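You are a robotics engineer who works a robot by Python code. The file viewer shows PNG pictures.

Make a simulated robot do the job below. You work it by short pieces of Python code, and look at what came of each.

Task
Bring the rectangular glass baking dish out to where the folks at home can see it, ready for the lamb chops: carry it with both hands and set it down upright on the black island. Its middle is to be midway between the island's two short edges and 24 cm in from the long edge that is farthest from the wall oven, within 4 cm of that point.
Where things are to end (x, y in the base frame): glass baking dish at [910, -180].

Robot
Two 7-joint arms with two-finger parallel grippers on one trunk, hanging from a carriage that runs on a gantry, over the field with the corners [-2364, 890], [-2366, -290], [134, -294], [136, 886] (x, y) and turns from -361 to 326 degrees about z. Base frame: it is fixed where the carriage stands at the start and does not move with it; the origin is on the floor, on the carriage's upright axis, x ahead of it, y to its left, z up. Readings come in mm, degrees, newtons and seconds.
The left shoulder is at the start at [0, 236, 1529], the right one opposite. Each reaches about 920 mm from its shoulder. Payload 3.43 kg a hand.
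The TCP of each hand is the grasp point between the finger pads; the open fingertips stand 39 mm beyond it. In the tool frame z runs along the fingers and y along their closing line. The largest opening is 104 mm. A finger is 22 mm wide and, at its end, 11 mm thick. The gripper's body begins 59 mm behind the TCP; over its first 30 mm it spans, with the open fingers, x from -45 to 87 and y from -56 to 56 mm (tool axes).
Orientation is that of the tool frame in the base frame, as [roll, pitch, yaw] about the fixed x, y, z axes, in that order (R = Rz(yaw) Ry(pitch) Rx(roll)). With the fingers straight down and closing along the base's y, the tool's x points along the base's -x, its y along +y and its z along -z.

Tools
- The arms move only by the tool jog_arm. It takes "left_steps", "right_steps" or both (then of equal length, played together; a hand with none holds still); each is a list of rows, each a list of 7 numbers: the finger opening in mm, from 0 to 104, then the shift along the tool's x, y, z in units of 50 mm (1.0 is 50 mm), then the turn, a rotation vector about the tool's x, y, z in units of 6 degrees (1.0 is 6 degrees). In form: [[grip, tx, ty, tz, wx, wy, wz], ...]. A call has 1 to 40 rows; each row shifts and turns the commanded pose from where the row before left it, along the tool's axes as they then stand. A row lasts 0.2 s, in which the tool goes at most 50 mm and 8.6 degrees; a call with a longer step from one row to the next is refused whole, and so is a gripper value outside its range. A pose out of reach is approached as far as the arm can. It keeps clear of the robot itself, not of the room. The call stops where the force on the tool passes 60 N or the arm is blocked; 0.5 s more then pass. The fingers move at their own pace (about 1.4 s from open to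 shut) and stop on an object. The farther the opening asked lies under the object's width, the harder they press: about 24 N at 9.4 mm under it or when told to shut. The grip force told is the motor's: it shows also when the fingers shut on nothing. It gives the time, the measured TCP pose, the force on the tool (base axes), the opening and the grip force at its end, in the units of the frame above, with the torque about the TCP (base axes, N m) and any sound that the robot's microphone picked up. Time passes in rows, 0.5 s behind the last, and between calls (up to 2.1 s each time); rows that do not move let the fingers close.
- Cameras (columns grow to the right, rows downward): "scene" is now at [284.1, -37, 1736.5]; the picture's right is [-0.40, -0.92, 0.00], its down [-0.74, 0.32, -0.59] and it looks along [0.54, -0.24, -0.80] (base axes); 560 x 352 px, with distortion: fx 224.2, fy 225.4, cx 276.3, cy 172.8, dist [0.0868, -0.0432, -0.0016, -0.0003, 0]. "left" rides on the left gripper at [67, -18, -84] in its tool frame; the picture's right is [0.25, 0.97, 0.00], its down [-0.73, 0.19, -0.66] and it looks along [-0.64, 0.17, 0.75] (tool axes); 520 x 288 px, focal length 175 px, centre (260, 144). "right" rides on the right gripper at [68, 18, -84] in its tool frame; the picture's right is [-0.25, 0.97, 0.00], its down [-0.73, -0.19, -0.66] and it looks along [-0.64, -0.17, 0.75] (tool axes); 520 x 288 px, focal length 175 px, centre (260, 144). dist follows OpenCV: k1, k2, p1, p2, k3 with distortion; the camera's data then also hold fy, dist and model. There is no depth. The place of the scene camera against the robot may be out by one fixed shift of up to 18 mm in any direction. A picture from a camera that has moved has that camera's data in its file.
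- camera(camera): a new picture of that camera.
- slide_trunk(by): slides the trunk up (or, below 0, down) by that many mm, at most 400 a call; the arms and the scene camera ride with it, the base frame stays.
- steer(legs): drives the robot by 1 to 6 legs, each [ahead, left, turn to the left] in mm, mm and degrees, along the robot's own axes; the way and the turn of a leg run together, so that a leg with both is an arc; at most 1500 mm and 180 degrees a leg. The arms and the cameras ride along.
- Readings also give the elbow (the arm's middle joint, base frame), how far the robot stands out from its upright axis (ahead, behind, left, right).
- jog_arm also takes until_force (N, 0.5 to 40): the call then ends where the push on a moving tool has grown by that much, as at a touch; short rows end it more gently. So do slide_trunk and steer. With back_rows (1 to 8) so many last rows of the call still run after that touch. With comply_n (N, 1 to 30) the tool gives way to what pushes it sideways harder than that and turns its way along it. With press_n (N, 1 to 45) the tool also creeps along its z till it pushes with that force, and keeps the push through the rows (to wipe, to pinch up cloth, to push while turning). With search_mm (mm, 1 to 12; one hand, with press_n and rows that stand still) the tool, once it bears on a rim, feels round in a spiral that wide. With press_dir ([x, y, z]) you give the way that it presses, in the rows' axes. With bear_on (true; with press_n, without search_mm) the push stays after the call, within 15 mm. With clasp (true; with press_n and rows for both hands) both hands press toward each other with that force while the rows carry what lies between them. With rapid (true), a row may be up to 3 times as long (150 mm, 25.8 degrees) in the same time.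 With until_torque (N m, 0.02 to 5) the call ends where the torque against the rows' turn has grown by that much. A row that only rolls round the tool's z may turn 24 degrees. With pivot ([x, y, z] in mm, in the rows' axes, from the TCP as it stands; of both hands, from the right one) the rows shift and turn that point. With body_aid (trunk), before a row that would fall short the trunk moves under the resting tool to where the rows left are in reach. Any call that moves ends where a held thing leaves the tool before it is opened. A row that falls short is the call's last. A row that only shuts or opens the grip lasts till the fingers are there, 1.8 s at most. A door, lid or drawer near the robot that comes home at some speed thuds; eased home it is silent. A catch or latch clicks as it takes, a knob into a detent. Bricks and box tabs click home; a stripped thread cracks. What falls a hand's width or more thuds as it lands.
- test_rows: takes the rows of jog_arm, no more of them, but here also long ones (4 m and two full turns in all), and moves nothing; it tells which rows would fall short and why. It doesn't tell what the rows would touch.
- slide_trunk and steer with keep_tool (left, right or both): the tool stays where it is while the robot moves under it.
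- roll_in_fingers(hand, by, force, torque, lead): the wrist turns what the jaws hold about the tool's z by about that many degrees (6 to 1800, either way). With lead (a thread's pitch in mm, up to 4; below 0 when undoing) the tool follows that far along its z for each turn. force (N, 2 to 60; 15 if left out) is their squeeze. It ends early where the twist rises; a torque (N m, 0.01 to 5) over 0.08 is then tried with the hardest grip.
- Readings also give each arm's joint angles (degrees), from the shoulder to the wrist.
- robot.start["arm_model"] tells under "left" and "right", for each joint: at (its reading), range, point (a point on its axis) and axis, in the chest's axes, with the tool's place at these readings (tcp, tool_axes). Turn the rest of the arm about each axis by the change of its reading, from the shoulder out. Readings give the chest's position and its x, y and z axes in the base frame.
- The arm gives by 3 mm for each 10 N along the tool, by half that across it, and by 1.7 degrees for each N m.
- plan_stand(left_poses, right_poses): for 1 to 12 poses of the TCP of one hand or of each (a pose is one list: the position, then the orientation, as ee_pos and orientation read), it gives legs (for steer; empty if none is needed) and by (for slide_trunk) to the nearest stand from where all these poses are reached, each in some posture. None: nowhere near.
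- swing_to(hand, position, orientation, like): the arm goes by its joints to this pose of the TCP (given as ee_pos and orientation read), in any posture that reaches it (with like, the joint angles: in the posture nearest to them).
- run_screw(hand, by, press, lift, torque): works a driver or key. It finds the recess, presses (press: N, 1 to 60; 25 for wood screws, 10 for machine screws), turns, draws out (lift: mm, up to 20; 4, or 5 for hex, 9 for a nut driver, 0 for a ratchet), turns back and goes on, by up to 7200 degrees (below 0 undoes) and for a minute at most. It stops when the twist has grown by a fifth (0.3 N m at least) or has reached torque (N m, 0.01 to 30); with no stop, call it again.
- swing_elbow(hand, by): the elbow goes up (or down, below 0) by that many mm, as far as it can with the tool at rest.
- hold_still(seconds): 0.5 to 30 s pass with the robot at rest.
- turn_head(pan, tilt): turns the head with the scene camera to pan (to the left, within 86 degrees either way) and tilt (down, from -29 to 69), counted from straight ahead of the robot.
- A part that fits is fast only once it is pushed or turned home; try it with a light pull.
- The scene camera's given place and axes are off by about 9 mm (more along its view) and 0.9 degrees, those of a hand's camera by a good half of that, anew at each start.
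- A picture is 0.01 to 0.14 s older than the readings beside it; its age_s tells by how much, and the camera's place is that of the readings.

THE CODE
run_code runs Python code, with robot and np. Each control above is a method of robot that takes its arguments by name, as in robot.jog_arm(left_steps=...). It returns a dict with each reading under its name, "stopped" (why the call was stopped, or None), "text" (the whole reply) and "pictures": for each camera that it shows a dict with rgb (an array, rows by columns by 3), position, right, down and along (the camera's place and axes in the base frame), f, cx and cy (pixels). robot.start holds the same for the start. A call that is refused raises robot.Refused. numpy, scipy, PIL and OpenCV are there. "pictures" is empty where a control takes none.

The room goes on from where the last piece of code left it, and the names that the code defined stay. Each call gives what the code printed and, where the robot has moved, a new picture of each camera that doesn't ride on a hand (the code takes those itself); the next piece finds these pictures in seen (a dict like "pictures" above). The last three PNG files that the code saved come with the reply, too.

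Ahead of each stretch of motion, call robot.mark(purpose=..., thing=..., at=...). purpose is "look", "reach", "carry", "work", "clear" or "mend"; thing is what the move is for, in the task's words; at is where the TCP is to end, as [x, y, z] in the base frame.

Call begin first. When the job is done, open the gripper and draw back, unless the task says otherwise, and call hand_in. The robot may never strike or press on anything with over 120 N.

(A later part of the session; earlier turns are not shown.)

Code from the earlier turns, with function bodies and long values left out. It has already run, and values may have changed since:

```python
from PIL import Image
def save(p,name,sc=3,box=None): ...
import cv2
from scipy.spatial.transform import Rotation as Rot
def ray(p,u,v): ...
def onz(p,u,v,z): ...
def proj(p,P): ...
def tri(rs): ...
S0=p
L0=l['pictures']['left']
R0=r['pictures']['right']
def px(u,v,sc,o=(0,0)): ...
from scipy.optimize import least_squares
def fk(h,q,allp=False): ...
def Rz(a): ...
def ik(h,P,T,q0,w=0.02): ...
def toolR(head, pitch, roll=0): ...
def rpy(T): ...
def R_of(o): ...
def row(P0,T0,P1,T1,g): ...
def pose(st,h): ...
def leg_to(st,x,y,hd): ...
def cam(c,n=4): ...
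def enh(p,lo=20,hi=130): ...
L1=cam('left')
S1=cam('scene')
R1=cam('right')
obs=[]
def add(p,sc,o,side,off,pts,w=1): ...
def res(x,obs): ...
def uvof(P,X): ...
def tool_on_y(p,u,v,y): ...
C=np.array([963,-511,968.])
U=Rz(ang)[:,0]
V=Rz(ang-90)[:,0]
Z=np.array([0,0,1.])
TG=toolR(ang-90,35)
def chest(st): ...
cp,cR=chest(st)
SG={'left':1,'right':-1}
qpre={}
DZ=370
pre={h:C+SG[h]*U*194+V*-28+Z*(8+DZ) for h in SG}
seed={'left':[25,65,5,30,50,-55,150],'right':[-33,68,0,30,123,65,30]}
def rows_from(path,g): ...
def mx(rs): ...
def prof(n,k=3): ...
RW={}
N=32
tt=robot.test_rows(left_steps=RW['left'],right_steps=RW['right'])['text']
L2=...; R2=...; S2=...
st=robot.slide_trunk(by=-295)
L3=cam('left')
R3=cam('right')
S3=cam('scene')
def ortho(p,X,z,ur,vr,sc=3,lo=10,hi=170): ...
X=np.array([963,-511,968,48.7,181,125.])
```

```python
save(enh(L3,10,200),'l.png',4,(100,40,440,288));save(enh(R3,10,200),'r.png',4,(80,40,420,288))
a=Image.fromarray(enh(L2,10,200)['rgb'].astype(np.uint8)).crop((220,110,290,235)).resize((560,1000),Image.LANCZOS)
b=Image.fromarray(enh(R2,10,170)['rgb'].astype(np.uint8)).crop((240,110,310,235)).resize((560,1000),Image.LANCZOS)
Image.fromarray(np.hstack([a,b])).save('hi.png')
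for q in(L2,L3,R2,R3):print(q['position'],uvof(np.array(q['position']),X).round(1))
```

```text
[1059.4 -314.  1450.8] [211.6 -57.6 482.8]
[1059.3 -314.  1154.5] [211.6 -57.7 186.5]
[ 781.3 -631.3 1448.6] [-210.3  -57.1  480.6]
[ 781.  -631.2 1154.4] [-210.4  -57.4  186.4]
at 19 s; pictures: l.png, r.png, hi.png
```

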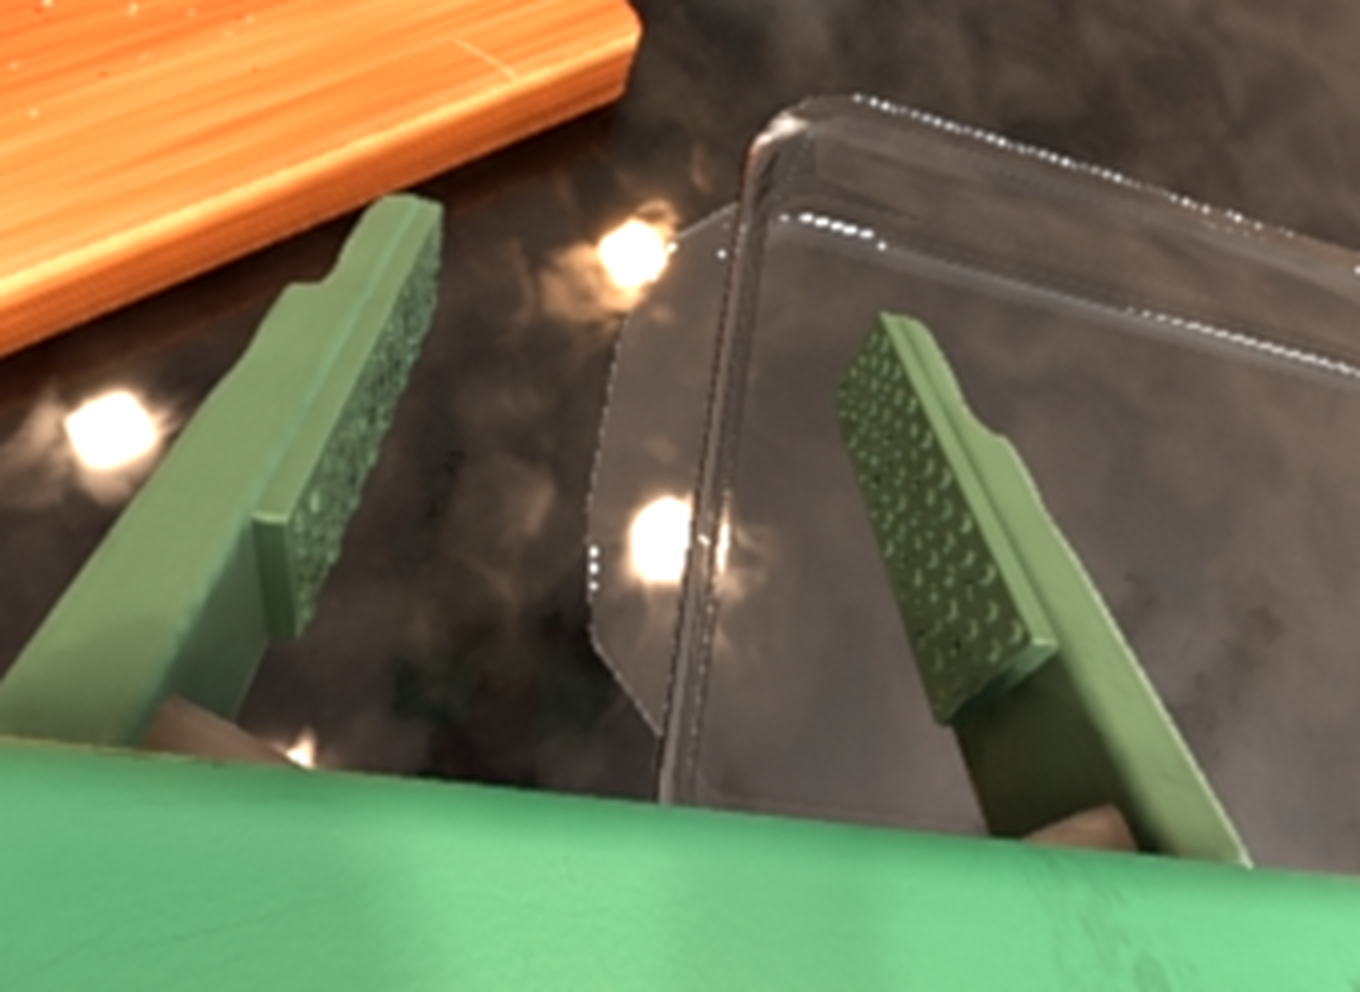

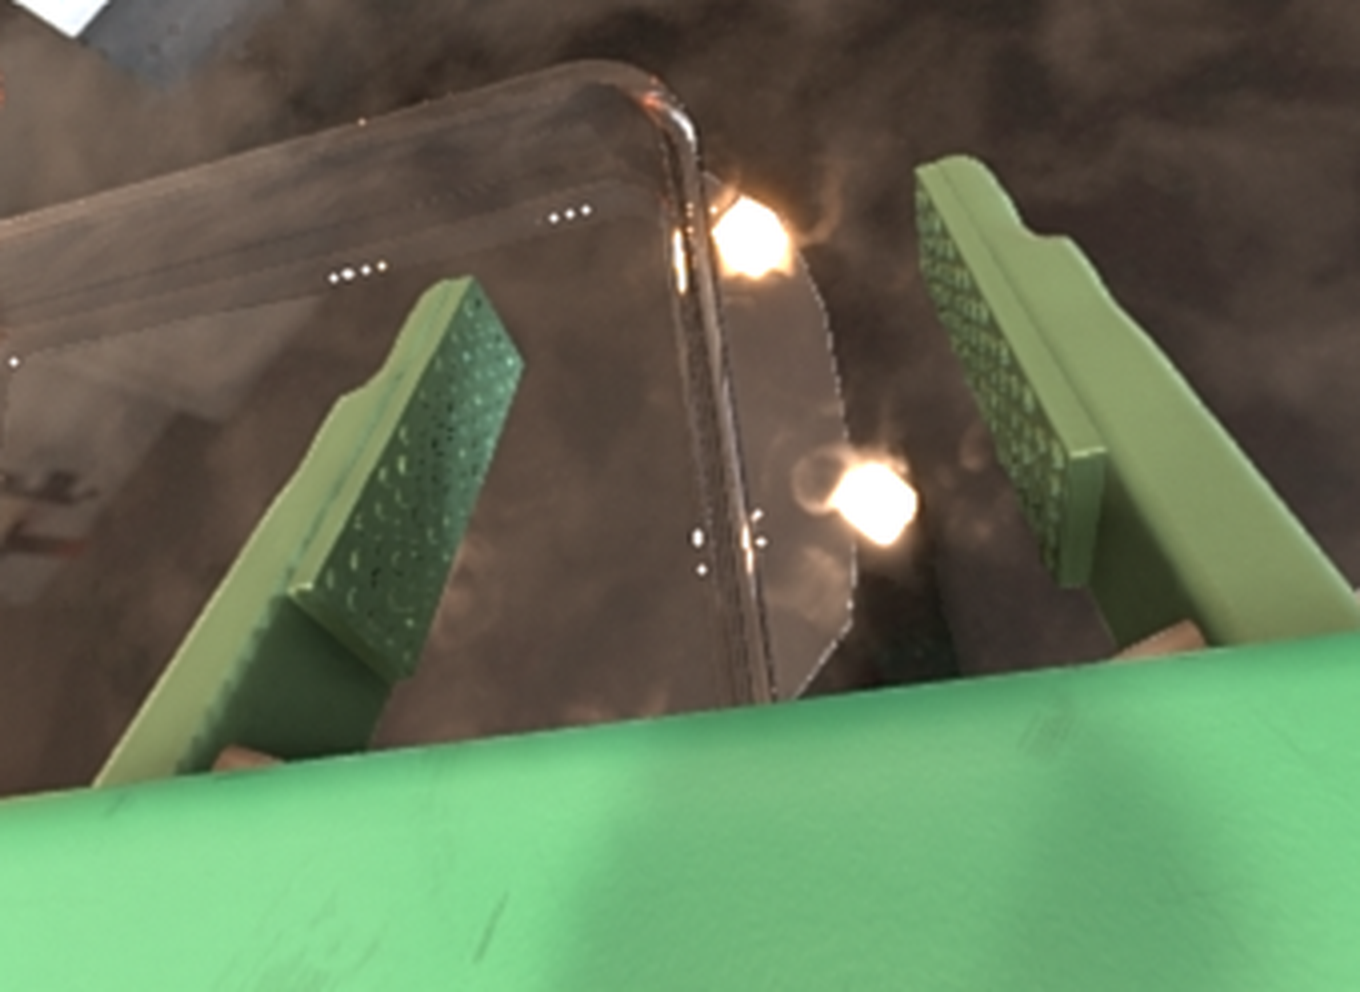

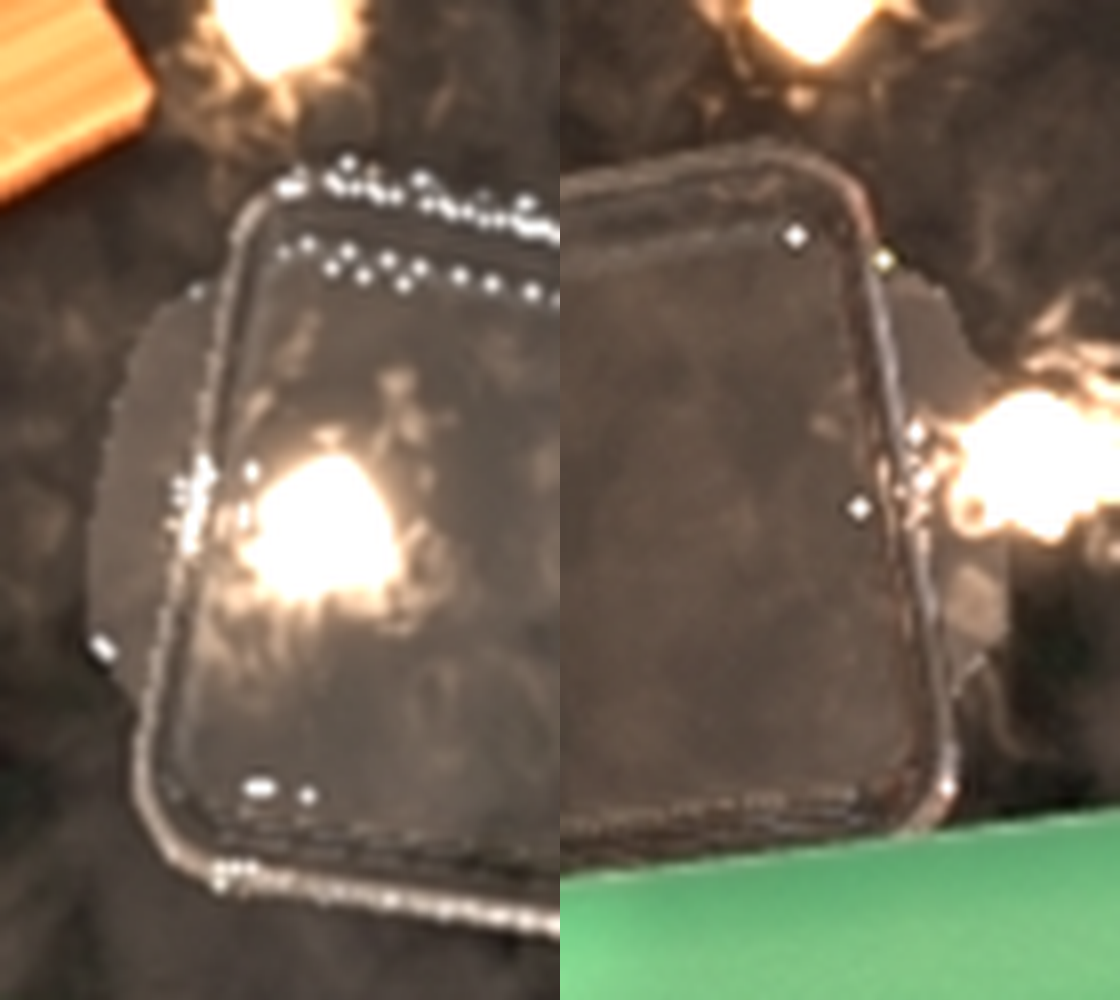

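```python
for q in(L0,L1,L2,L3):q['id']=0
for q in(R0,R1,R2,R3):q['id']=1
for q in(S0,S1,S2,S3):q['id']=2
obs1=list(obs);obs=[]
add(L3,4,(100,40),'far',-1.5,[(870,99),(1060,158),(1235,215)])
add(L3,4,(100,40),'left',0,[(733,230),(706,420),(667,690)])
add(L3,4,(100,40),'tl',0,[(599,440)])
add(R3,4,(80,40),'far',0,[(100,192),(360,122),(540,71)])
add(R3,4,(80,40),'right',0,[(704,180),(733,400),(775,680)])
add(R3,4,(80,40),'tr',0,[(843,400)])
add(L2,8,(220,110),'far',0,[(350,165),(520,200)])
add(L2,8,(220,110),'near',0,[(300,897),(500,925)])
add(L2,8,(220,110),'left',0,[(213,310),(165,590),(135,740)])
add(L2,8,(220,110),'tl',0,[(98,470)])
o2=(240-70,110)
add(R2,8,o2,'far',0,[(600,166),(740,143)])
add(R2,8,o2,'right',0,[(892,330),(938,600),(955,750)])
add(R2,8,o2,'near',-6,[(640,852),(780,836)])
obs2=obs+obs1
# point features
feat={'isl':[(S0,px(1269,448,3)),(R0,px(205,382,2)),(R1,px(633,367,2)),(S1,px(1126,731,3)),(L2,px(1269,540,3)),(R2,px(1202,354,3)),(S3,px(1219,584,3))],
 'bfar':[(S0,px(935,74,8,(135,60))),(S1,px(619,396,3)),(L2,px(531,58,3)),(R2,px(320,262,3)),(S3,px(578,243,3))],
 'bbot':[(S0,px(1130,415,8,(135,60))),(S1,px(388,163,10,(180,165))),(L3,px(625,95,4,(100,40)))],
 'box':[(S0,px(410,50,10,(255,95))),(S1,px(645,32,10,(180,165))),(L2,px(797,283,3)),(R2,px(557,326,3)),(R3,px(74,38,4,(80,40))),(S3,px(713,354,3)),(L1,px(526,892,8,(250,85)))],
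 'ln':[(L3,px(594,640,4,(100,40))),(L2,px(96,645,8,(220,110))),(L1,px(1184,598,8,(250,85)))],
 'rn':[(R3,px(852,622,4,(80,40))),(R2,px(1005,635,8,o2)),(L1,px(200,258,8,(250,85)))]}
pads=[(L3,'left',px(u,v,4,(100,40)),sx,sy,k) for u,v,sx,sy,k in [(882,313,1,1,0),(834,392,-1,1,0),(938,718,-1,1,1),(1033,642,1,1,1),(443,205,1,-1,0),(288,517,1,-1,1),(300,636,-1,-1,1)]]+\
 [(R3,'right',px(u,v,4,(80,40)),sx,sy,k) for u,v,sx,sy,k in [(473,277,1,-1,0),(524,363,-1,-1,0),(412,675,-1,-1,1),(312,586,1,-1,1),(916,168,1,1,0),(1069,452,1,1,1),(1060,585,-1,1,1)]]
st3=st
def corr(p,E):
    e=E[p['id']];R=np.array([p['right'],p['down'],p['along']]).T
    R2_=R@Rot.from_rotvec(np.radians(e[3:])).as_matrix()
    q=dict(p);q['position']=np.array(p['position'])+R@e[:3];q['right'],q['down'],q['along']=R2_.T;return q
def res2(x):
    cx,cy,z,a,Lh,Wh,Th=x[:7];E=x[7:25].reshape(3,6);w,zt,zb=x[25:28];F=x[28:].reshape(-1,3)
    U=Rz(a)[:,0];V=Rz(a-90)[:,0];c=np.array([cx,cy,z]);o=[]
    for p,uv,side,off,_ in obs2:
        n,d={'far':(V,Wh),'near':(-V,Wh),'left':(U,Lh),'right':(-U,Lh),'tl':(U,Th),'tr':(-U,Th)}[side]
        q=corr(p,E);oo,dd=ray(q,*uv);A=c+n*(d+off)-oo;m=np.cross(A,np.cross(n,Z));m/=np.linalg.norm(m)
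        o.append(dd@m*p['f']/0.7)
    for P,k in zip(F,feat):
        for p,uv in feat[k]:o+=list((proj(corr(p,E),P)[0]-uv)/0.8)
    for p,h,uv,sx,sy,k in pads:
        P0,T0=pose(st3,h);o+=list((proj(corr(p,E),P0+T0@[sx*w,sy*40,(zt,zb)[k]])[0]-uv)/1.5)
    o+=list((E/np.array([[3,3,4,.35,.35,.35]]*2+[[8,8,10,.6,.6,.6]])).ravel())
    return np.array(o)
x0=np.r_[X,205,np.zeros(18),11,39,-35,np.ravel([tri([ray(p,*uv) for p,uv in feat[k]])[0] for k in feat])]
f=least_squares(res2,x0,loss='soft_l1');x=f.x
np.set_printoptions(suppress=True,linewidth=160)
print(x[:7].round(1));E=x[7:25].reshape(3,6);print(E.round(2),x[25:28].round(1));print(dict(zip(feat,x[28:].reshape(-1,3).round(1))))
print(f.fun.round(1));print(np.sqrt(np.diag(np.linalg.inv(f.jac.T@f.jac)))[:7].round(1))
X2=x[:7]
for h in SG:print(uvof(pose(st,h)[0],X2).round(1))
```

```text
[ 951.3 -513.8  970.5   48.1  176.   123.2  204.4]
[[-5.35 -4.7   2.42 -0.15  0.41 -0.47]
 [ 3.71  2.95  3.9   0.08  0.15 -0.19]
 [ 4.86  4.32 30.75 -0.31  0.21 -0.02]] [ 10.3  31.9 -35.9]
{'isl': array([ 676.9, -958.6,  913.6]), 'bfar': array([1576.1, -448.4,  957.2]), 'bbot': array([1193.1, -445.2,  924.1]), 'box': array([1248.7, -587.1,  918.6]), 'ln': array([1038.3, -327.9,  972.5]), 'rn': array([ 775.5, -620.4,  969.2])}
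[-0.6 -0.8 -0.3  0.1  0.3  0.3  0.2  0.3  1.2  1.3 -0.5  0.4 -0.2  0.1  0.3 -0.5 -1.5 -1.5 -1.  -0.1 -0.4 -0.8 -0.4  0.5  0.4  0.2  1.5  2.4  2.5 -0.4  0.
 -0.1 -2.2 -1.5 -0.1  0.8  0.1  0.4  0.2 -1.1 -0.9 -0.7 -0.5 -1.5 -1.2 -1.1 -0.3  0.4 -0.2  0.3 -0.3  0.1  0.5 -0.1  0.2 -0.3  0.2 -0.1  0.2 -0.1 -1.1  0.3
  0.7  1.1  1.9  0.4  0.2  0.   0.5 -0.7 -0.4  0.9  2.7  0.1 -0.5 -0.8  0.2  0.1 -0.3 -0.1  1.  -0.2 -0.3  0.  -0.2  0.2 -0.1 -0.1  0.2 -0.1  0.5  0.4 -0.2
 -0.2  0.6 -0.1 -0.1 -0.6 -0.1  0.2 -0.2 -0.3  0.1  0.8  0.4 -0.1 -0.2  0.2  0.8  0.2  1.2  0.3 -0.1 -0.6  0.   0.3 -0.3 -0.1 -0.1  0.9 -0.2  0.5 -0.  -0.2
 -0.2 -0.2  0.4 -0.1  0.7  0.2 -0.2  0.1 -0.4 -0.2 -0.1 -0.4 -0.4  0.5  0.1 -0.1  0.2  0.1  0.2  0.5 -0.2 -0.1  0.5 -0.2  0.7 -0.7 -0.1 -1.8 -1.6  0.6 -0.4
  1.2 -1.3  1.2  1.   1.   0.2  0.4 -0.5  0.6  0.5  3.1 -0.5  0.4 -0. ]
[1.2 1.  2.1 0.3 0.4 0.8 0.6]
[205.4 -22.4  81.7]
[-182.8  -18.9   80.5]
at 19 s; pictures: none, as the robot has not moved
```

```python
C=X2[:3].copy();ang=X2[3];U=Rz(ang)[:,0];V=Rz(ang-90)[:,0];TG=toolR(ang-90,35)
def line(P0,T0,P1,T1,n,k=2):
    rv=Rot.from_matrix(T1@T0.T).as_rotvec()
    return [(P0+(P1-P0)*t,Rot.from_rotvec(rv*t).as_matrix()@T0) for t in prof(n,k)]
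G={'left':C+U*185.5-V*15+Z*6,'right':C-U*185.5-V*17+Z*6}
RW={h:rows_from(line(*pose(st,h),G[h]+Z*72,TG,3),80) for h in SG}
tt=robot.test_rows(left_steps=RW['left'],right_steps=RW['right'])['text'];print(tt)
assert 'every row' in tt
robot.mark(purpose='reach',thing='glass baking dish',at=[float(v) for v in G['left']])
st=robot.jog_arm(left_steps=RW['left'],right_steps=RW['right'])
for h in SG:print(uvof(pose(st,h)[0],X2).round(1))
dz=np.mean([G[h][2]-st[h+'_ee_pos'][2] for h in SG])
st=robot.slide_trunk(by=float(dz),until_force=8);print(st['text'])
for h in SG:print(uvof(pose(st,h)[0],X2).round(1))
def cams():
    o=[]
    for i,c in enumerate(('left','right','scene')):
        q=cam(c);q['id']=i;o.append(q)
    return o
L4,R4,S4=cams()
def outline(X):
    U=Rz(X[3])[:,0];V=Rz(X[3]-90)[:,0];c=X[:3];P=[]
    for t in np.linspace(-1,1,15):
        for s_ in(1,-1):P+=[c+s_*U*X[4]+V*t*(X[5]-30),c+s_*V*X[5]+U*t*(X[4]-30)]
    return np.array(P+[c+U*X[6],c-U*X[6]])
def over(p,X,name,sc=3,hi=200):
    im=np.array(Image.fromarray(enh(p,5,hi)['rgb'].astype(np.uint8)).resize((p['rgb'].shape[1]*sc,p['rgb'].shape[0]*sc),Image.LANCZOS))
    for u,v in proj(corr(p,E),outline(X)):
        if abs(u)<2000 and abs(v)<2000:cv2.circle(im,(int((u+.5)*sc),int((v+.5)*sc)),2,(255,0,0),-1)
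    Image.fromarray(im).save(name)
over(L4,X2,'l.png');over(R4,X2,'r.png');over(S4,X2,'scene.png')
```

```text
every row is in reach
[183.5 -16.9  76.8]
[-185.5  -18.2   78.9]
clock: 26.2
left_ee_pos: [1061.4, -365.4, 973.1]
left_orientation: [179.9, -54.9, -41.7]
left_force: [0.4, 0.2, 0.5]
left_moment: [0.04, 0.01, 0.01]
left_grip_width: 80.0
left_grip_force: 0.1
left_joint angles: [23.2, 55.3, 23.3, 20.0, 46.6, -60.3, 158.6]
left_elbow: [562.3, -164.9, 1078.2]
right_ee_pos: [813.6, -640.2, 976.5]
right_orientation: [-179.8, -55.0, -41.9]
right_force: [-0.7, -0.4, -0.3]
right_moment: [0.02, -0.01, 0.05]
right_grip_width: 80.1
right_grip_force: 0.0
right_joint angles: [-32.4, 64.6, 11.4, 20.7, 124.5, 64.4, 31.0]
right_elbow: [304.0, -501.2, 1095.3]
trunk travel left (down, up): [-175.0, 465.0]
robot x, y, heading: [132.3, -292.7, -35.9]
stands out: [836.0, 98.0, 562.0, 334.0]
chest position: [132.3, -288.6, 1165.5]
chest axes: [[0.8086, -0.5884, 0.0], [0.5884, 0.8086, 0.0], [0.0, 0.0, 1.0]]
head pan, tilt: [16.0, 45.0]
[184.  -17.1   2.6]
[-186.   -18.1    6. ]
at 26 s; pictures: scene, l.png, r.png, scene.png
```

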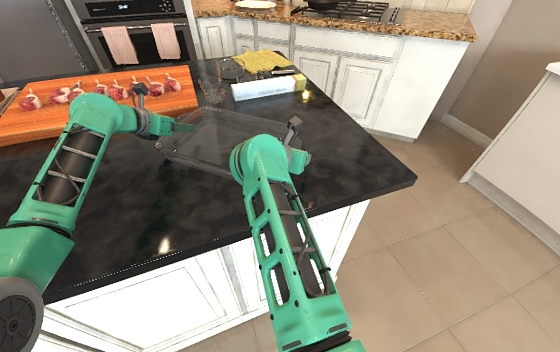

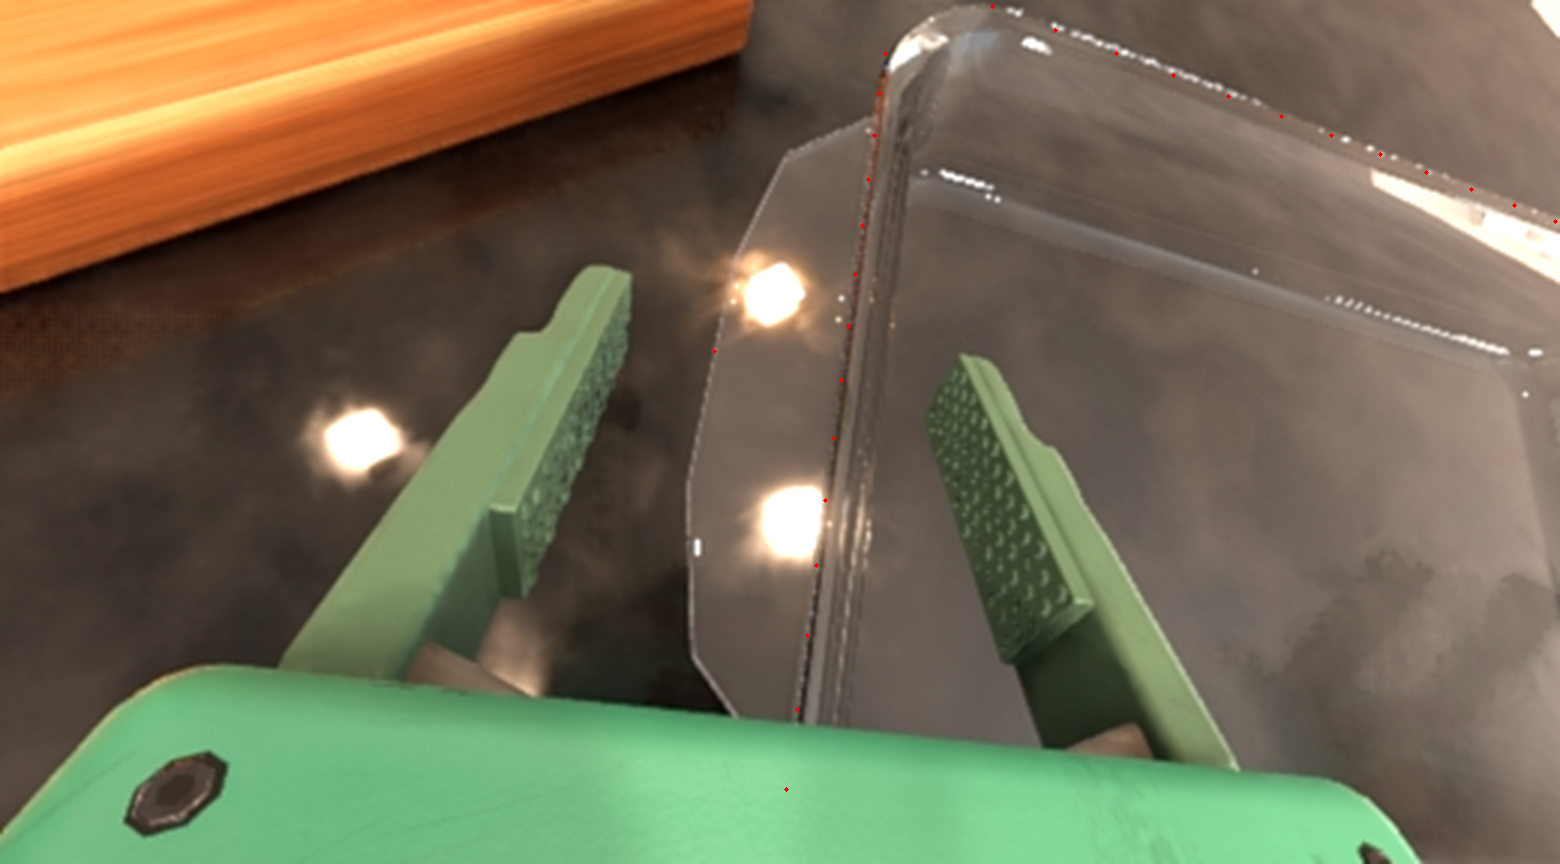

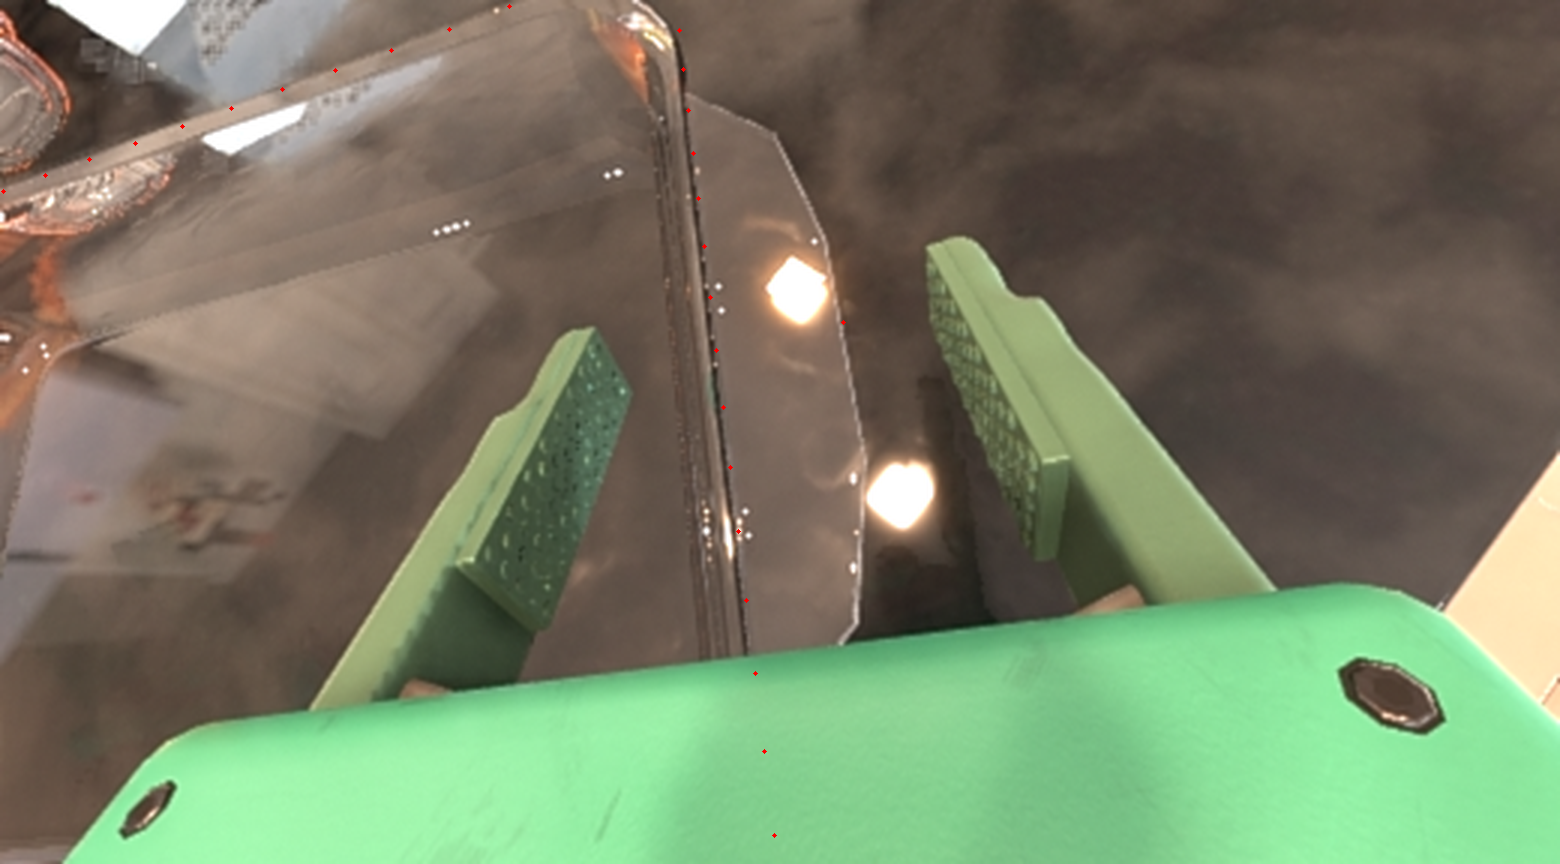

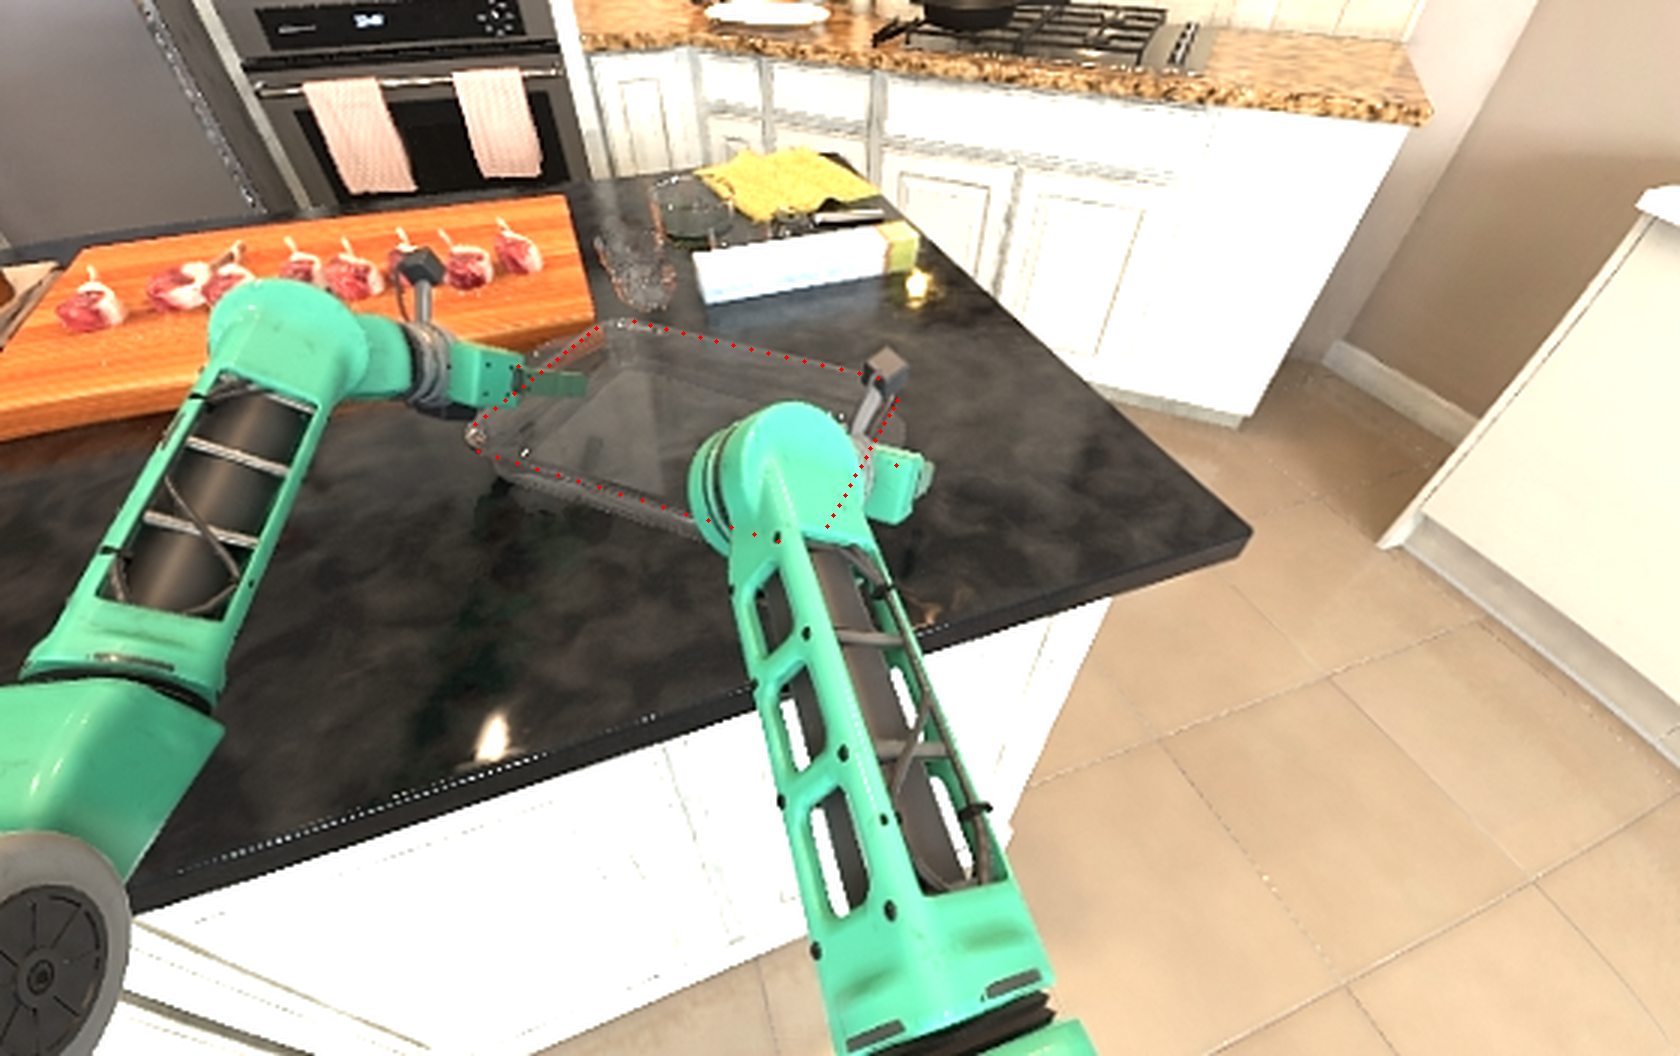

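```python
stG0=st
rr=[[0,0,0,0,0,0,0]]*2
st=robot.jog_arm(left_steps=rr,right_steps=rr);print(st['text'])
L5,R5,S5=cams();stG=st
over(L5,X2,'l.png',2);over(R5,X2,'r.png',2)
```

```text
clock: 27.6
left_ee_pos: [1061.1, -365.7, 973.0]
left_orientation: [179.2, -54.8, -41.5]
left_force: [-0.7, -2.3, -0.1]
left_mean force: [-0.17, -0.64, 0.23]
left_moment: [-0.18, 0.08, -0.13]
left_grip_width: 40.1
left_grip_force: 23.7
left_joint angles: [23.3, 55.8, 23.0, 19.7, 47.2, -60.6, 158.4]
left_elbow: [564.9, -164.5, 1078.2]
right_ee_pos: [813.3, -637.9, 976.3]
right_orientation: [-179.5, -55.0, -42.4]
right_force: [0.6, 2.9, -0.1]
right_mean force: [0.37, 0.49, 0.09]
right_moment: [0.08, -0.05, 0.05]
right_grip_width: 39.4
right_grip_force: 23.5
right_joint angles: [-32.5, 65.1, 10.9, 20.5, 124.3, 64.4, 31.5]
right_elbow: [302.7, -498.7, 1093.4]
left joints allow a turn about the tool's z of: [330.0, -20.0]
right joints allow a turn about the tool's z of: [140.0, -210.0]
trunk travel left (down, up): [-175.0, 465.0]
robot x, y, heading: [132.3, -292.7, -35.9]
stands out: [828.0, 98.0, 564.0, 334.0]
chest position: [132.3, -288.6, 1165.5]
chest axes: [[0.8086, -0.5884, 0.0], [0.5884, 0.8086, 0.0], [0.0, 0.0, 1.0]]
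head pan, tilt: [16.0, 45.0]
at 28 s; pictures: scene, l.png, r.png
```

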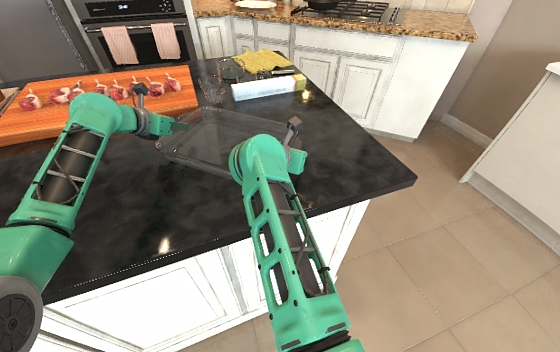

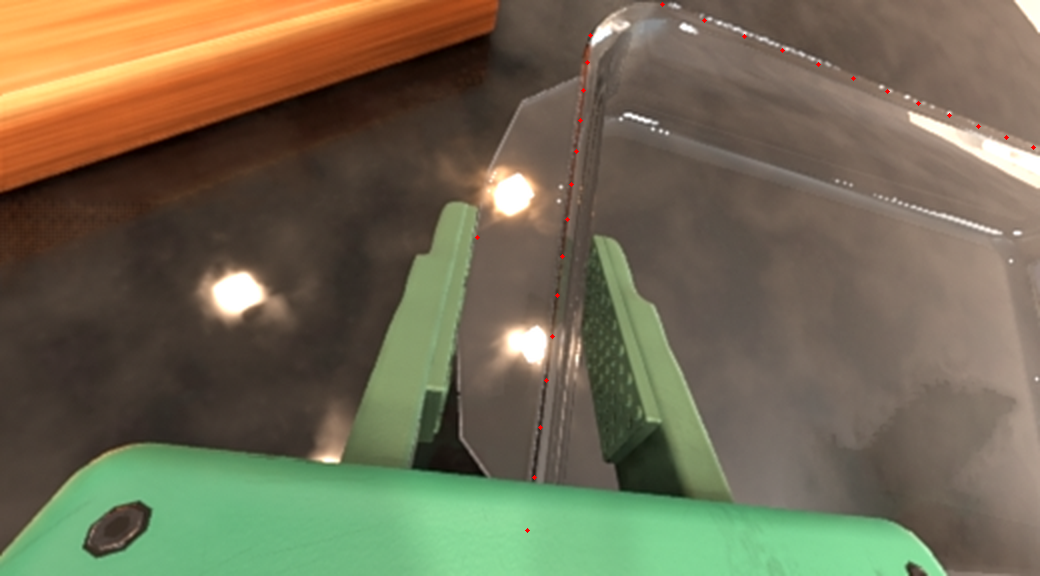

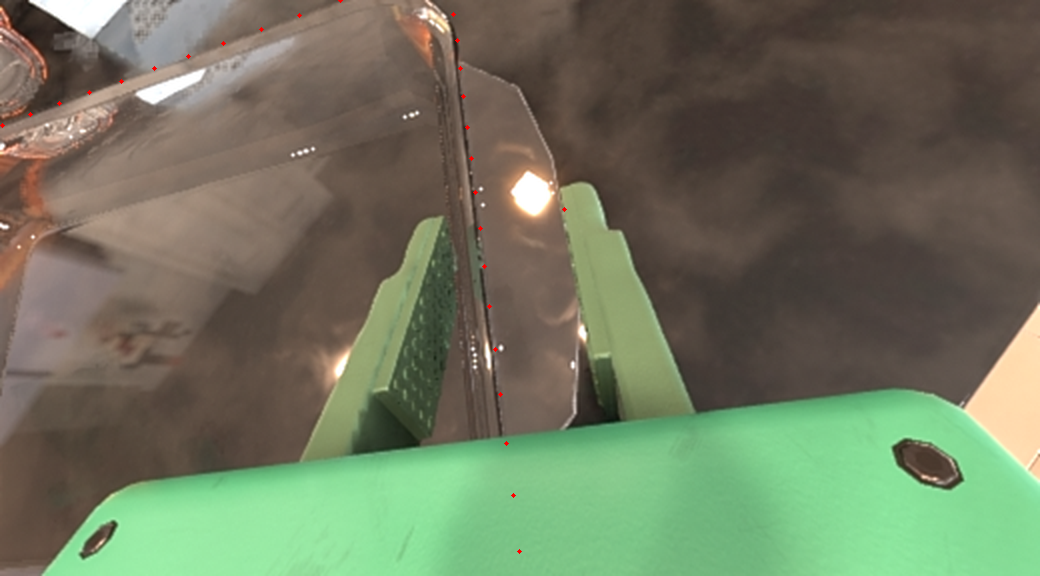

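```python
robot.mark(purpose='carry',thing='glass baking dish',at=[1061.,-366.,1043.])
st=robot.slide_trunk(by=70);print(st['text'])
L6,R6,S6=cams()
def carried(st):
    a0=[np.array(stG[h+'_ee_pos']) for h in SG];a1=[np.array(st[h+'_ee_pos']) for h in SG]
    an=lambda a:np.degrees(np.arctan2(*(a[0]-a[1])[1::-1]))
    da=an(a1)-an(a0);Xn=X2.copy();Xn[:3]=np.mean(a1,0)+Rz(da)@(X2[:3]-np.mean(a0,0));Xn[3]+=da;return Xn
Xn=carried(st);print(Xn.round(1))
over(L6,Xn,'l.png',2);over(R6,Xn,'r.png',2);over(S6,Xn,'scene.png',3)
```

```text
clock: 29.0
left_ee_pos: [1058.4, -365.5, 1041.6]
left_orientation: [178.5, -54.4, -40.6]
left_force: [-1.1, -1.9, -7.3]
left_moment: [-0.23, 0.34, -0.11]
left_grip_width: 40.1
left_grip_force: 23.4
left_joint angles: [23.3, 56.0, 24.0, 18.4, 47.4, -61.0, 158.8]
left_elbow: [563.8, -162.8, 1149.3]
right_ee_pos: [811.4, -638.4, 1043.4]
right_orientation: [-178.9, -54.7, -42.8]
right_force: [0.8, 0.7, -7.3]
right_moment: [0.36, -0.19, 0.07]
right_grip_width: 39.4
right_grip_force: 24.0
right_joint angles: [-32.4, 64.7, 12.2, 20.0, 124.9, 64.6, 31.2]
right_elbow: [302.3, -499.2, 1162.6]
trunk travel left (down, up): [-245.0, 395.0]
robot x, y, heading: [132.2, -292.7, -35.9]
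stands out: [825.0, 100.0, 564.0, 334.0]
chest position: [130.5, -288.4, 1232.2]
chest axes: [[0.8086, -0.5884, -0.0017], [0.5884, 0.8086, -0.0007], [0.0018, -0.0005, 1.0]]
head pan, tilt: [16.0, 45.0]
[ 949.  -513.9 1038.4   48.3  176.   123.2  204.4]
at 29 s; pictures: scene, l.png, r.png, scene.png
```

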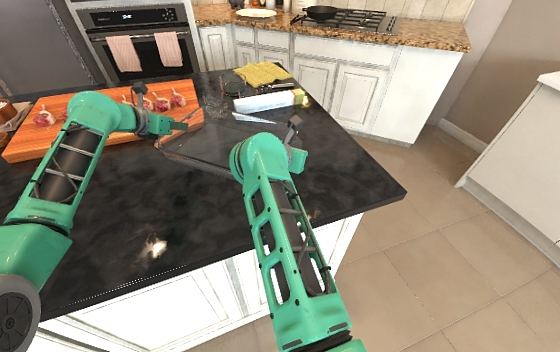

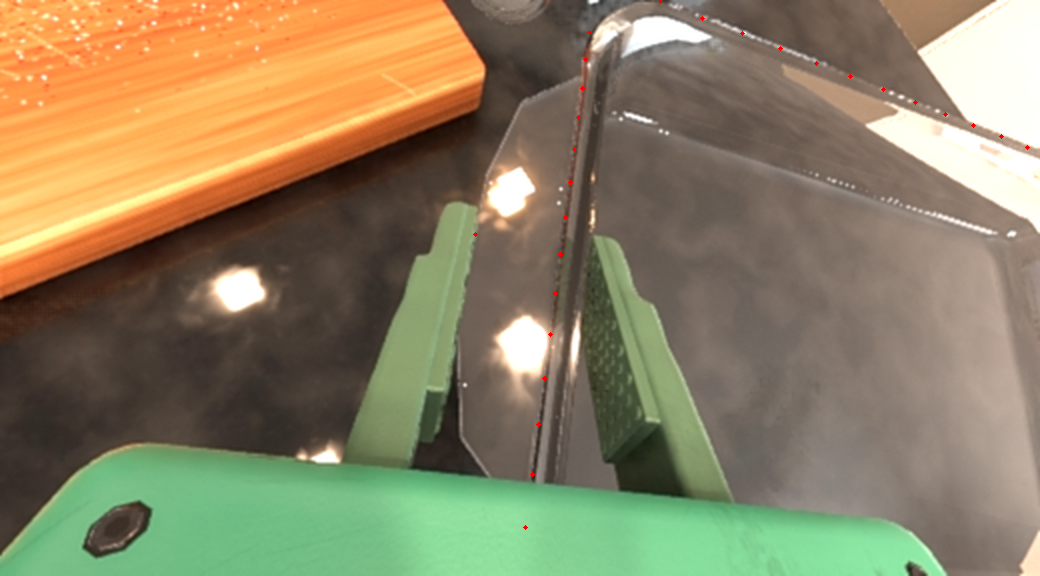

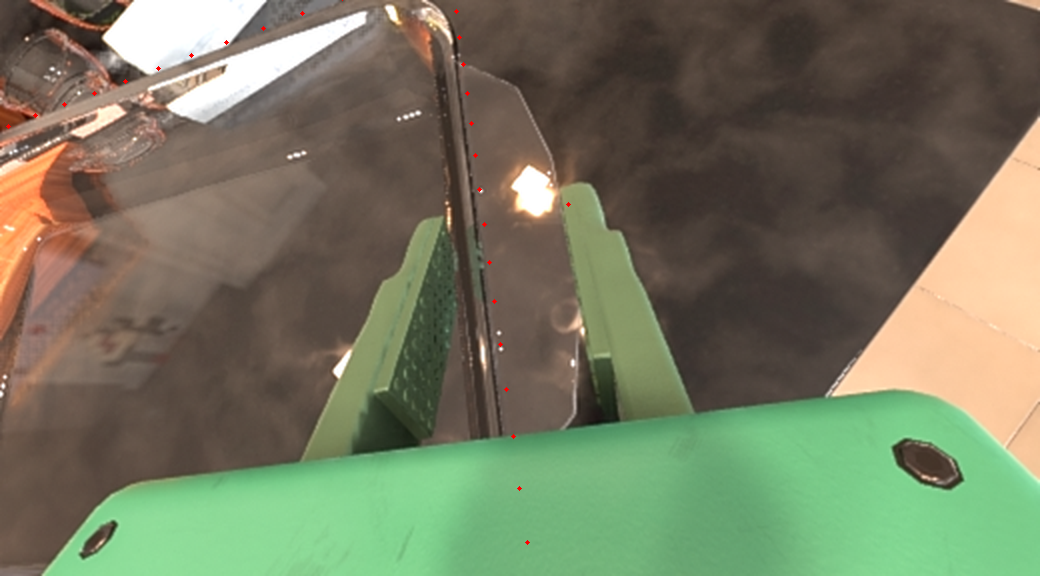

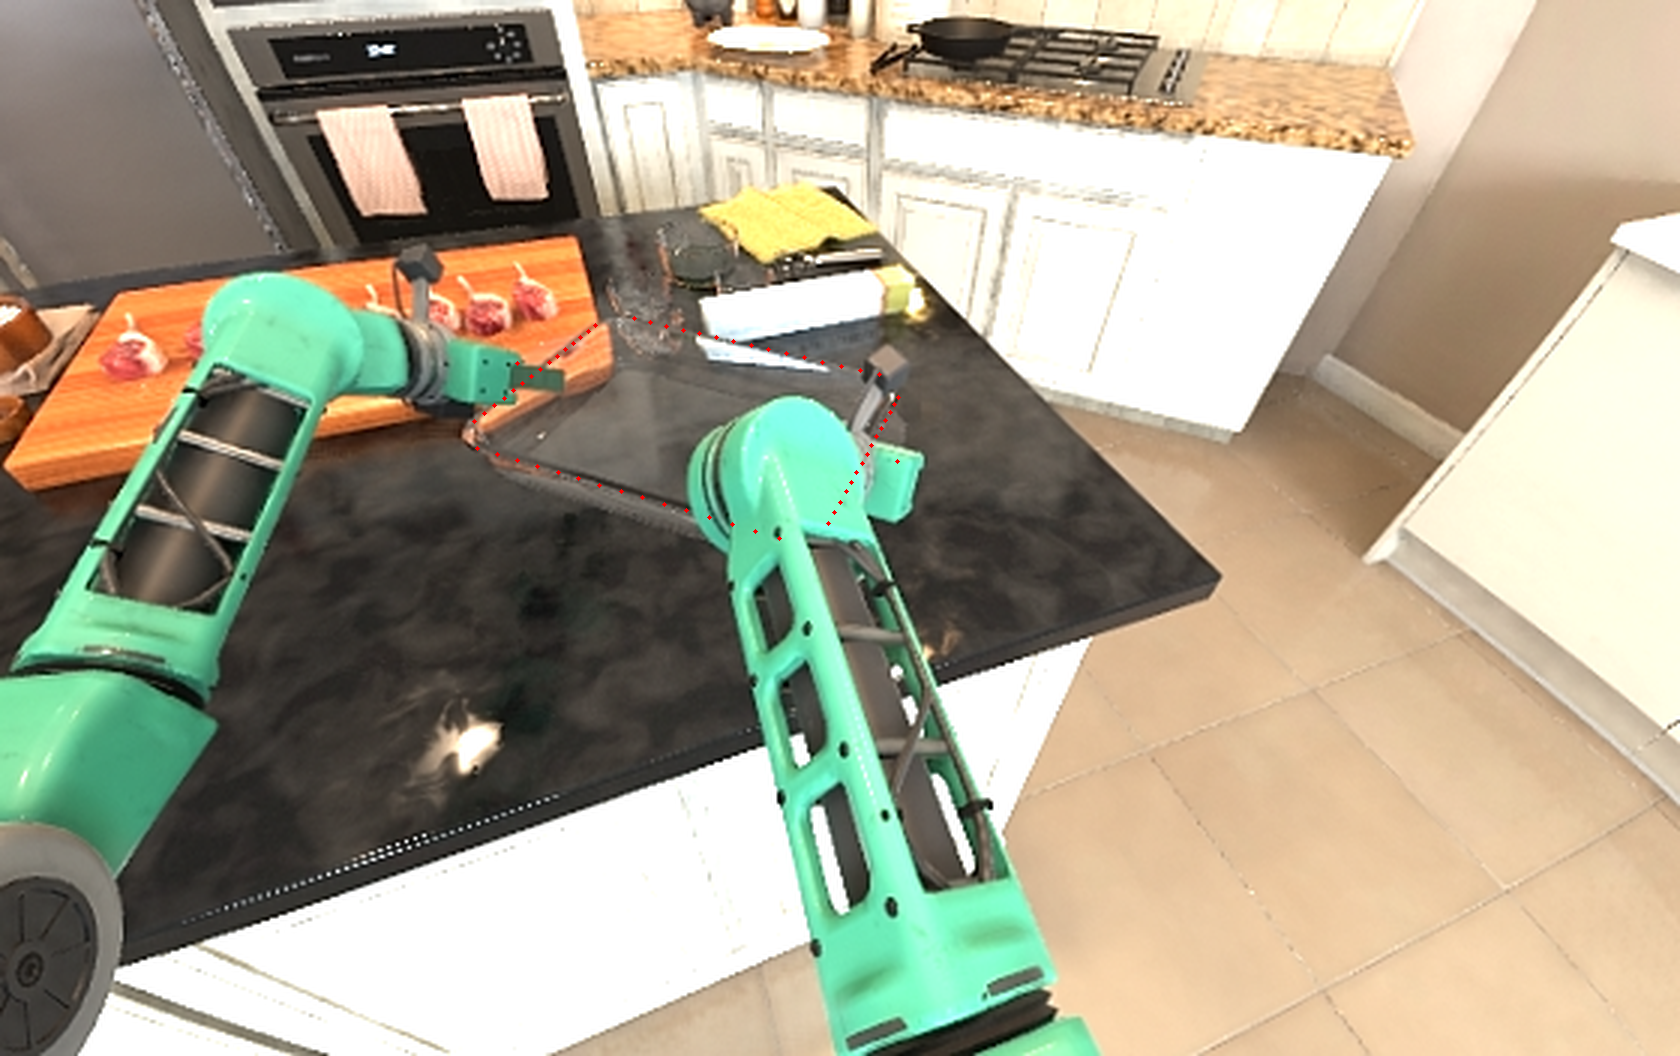

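```python
cs=np.array([onz(corr(S0,E),*px(u,v,3),915) for u,v in [(77,917),(1269,448),(932,141),(175,299)]]);print(cs.round())
print('left corner by hand cam',onz(corr(L0,E),*px(868,266,2),915).round())
print('goal by edges',cs[:2,0].mean()+240,cs[:2,1].mean())
goal=np.array([912.,-178.])
assert np.linalg.norm(goal-[cs[:2,0].mean()+240,cs[:2,1].mean()])<20
bx,by,bh=st['robot x, y, heading']
d=Xn[:2]-[bx,by];D=np.linalg.norm(d);a0=np.degrees(np.arctan2(d[1],d[0]))
y1=-275.
a1=np.degrees(np.arcsin((goal[1]-y1)/D));x1=goal[0]-D*np.cos(np.radians(a1))
lg=leg_to(st,x1,y1,bh+a1-a0);print(x1,y1,bh+a1-a0,lg)
endL=np.r_[goal,0]+Rz(a1-a0)@(np.array(st['left_ee_pos'])-Xn[:3]);endL[2]=973
robot.mark(purpose='carry',thing='glass baking dish',at=[float(v) for v in endL])
st=robot.steer(legs=[lg]);print(st['text'])
L7,R7,S7=cams();Xn=carried(st);print(Xn.round(1))
over(L7,Xn,'l.png',2);over(R7,Xn,'r.png',2);over(S7,Xn,'scene.png',3)
```

```text
[[ 680.  601.  915.]
 [ 678. -959.  915.]
 [1744. -954.  915.]
 [1748.  600.  915.]]
left corner by hand cam [674. 596. 915.]
goal by edges 918.9441878351986 -178.77029645648048
71.36340223888885 -275.0 -14.165416304424786 [-62.988482360201935, -9.763186428312908, 21.73458369557521]
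clock: 31.0
left_ee_pos: [962.3, -0.1, 1042.8]
left_orientation: [178.4, -54.4, -19.2]
left_force: [-0.9, -1.6, -7.2]
left_moment: [-0.4, 0.23, -0.18]
left_grip_width: 40.1
left_grip_force: 23.8
left_joint angles: [23.4, 56.0, 24.0, 18.4, 47.6, -61.0, 158.7]
left_elbow: [427.6, 5.9, 1146.0]
right_ee_pos: [833.6, -346.7, 1045.2]
right_orientation: [-178.9, -54.6, -21.2]
right_force: [0.7, 0.8, -7.9]
right_moment: [0.45, -0.02, -0.03]
right_grip_width: 39.4
right_grip_force: 24.3
right_joint angles: [-32.4, 64.5, 12.4, 20.1, 124.8, 64.7, 31.1]
right_elbow: [309.3, -400.4, 1162.8]
trunk travel left (down, up): [-245.0, 395.0]
robot x, y, heading: [71.8, -269.4, -14.3]
stands out: [826.0, 99.0, 565.0, 334.0]
chest position: [71.3, -270.7, 1231.4]
chest axes: [[0.9684, -0.2492, -0.0014], [0.2492, 0.9684, -0.0003], [0.0015, 0.0, 1.0]]
head pan, tilt: [16.0, 45.0]
[ 915.5 -179.3 1039.9   70.   176.   123.2  204.4]
at 31 s; pictures: scene, l.png, r.png, scene.png
```

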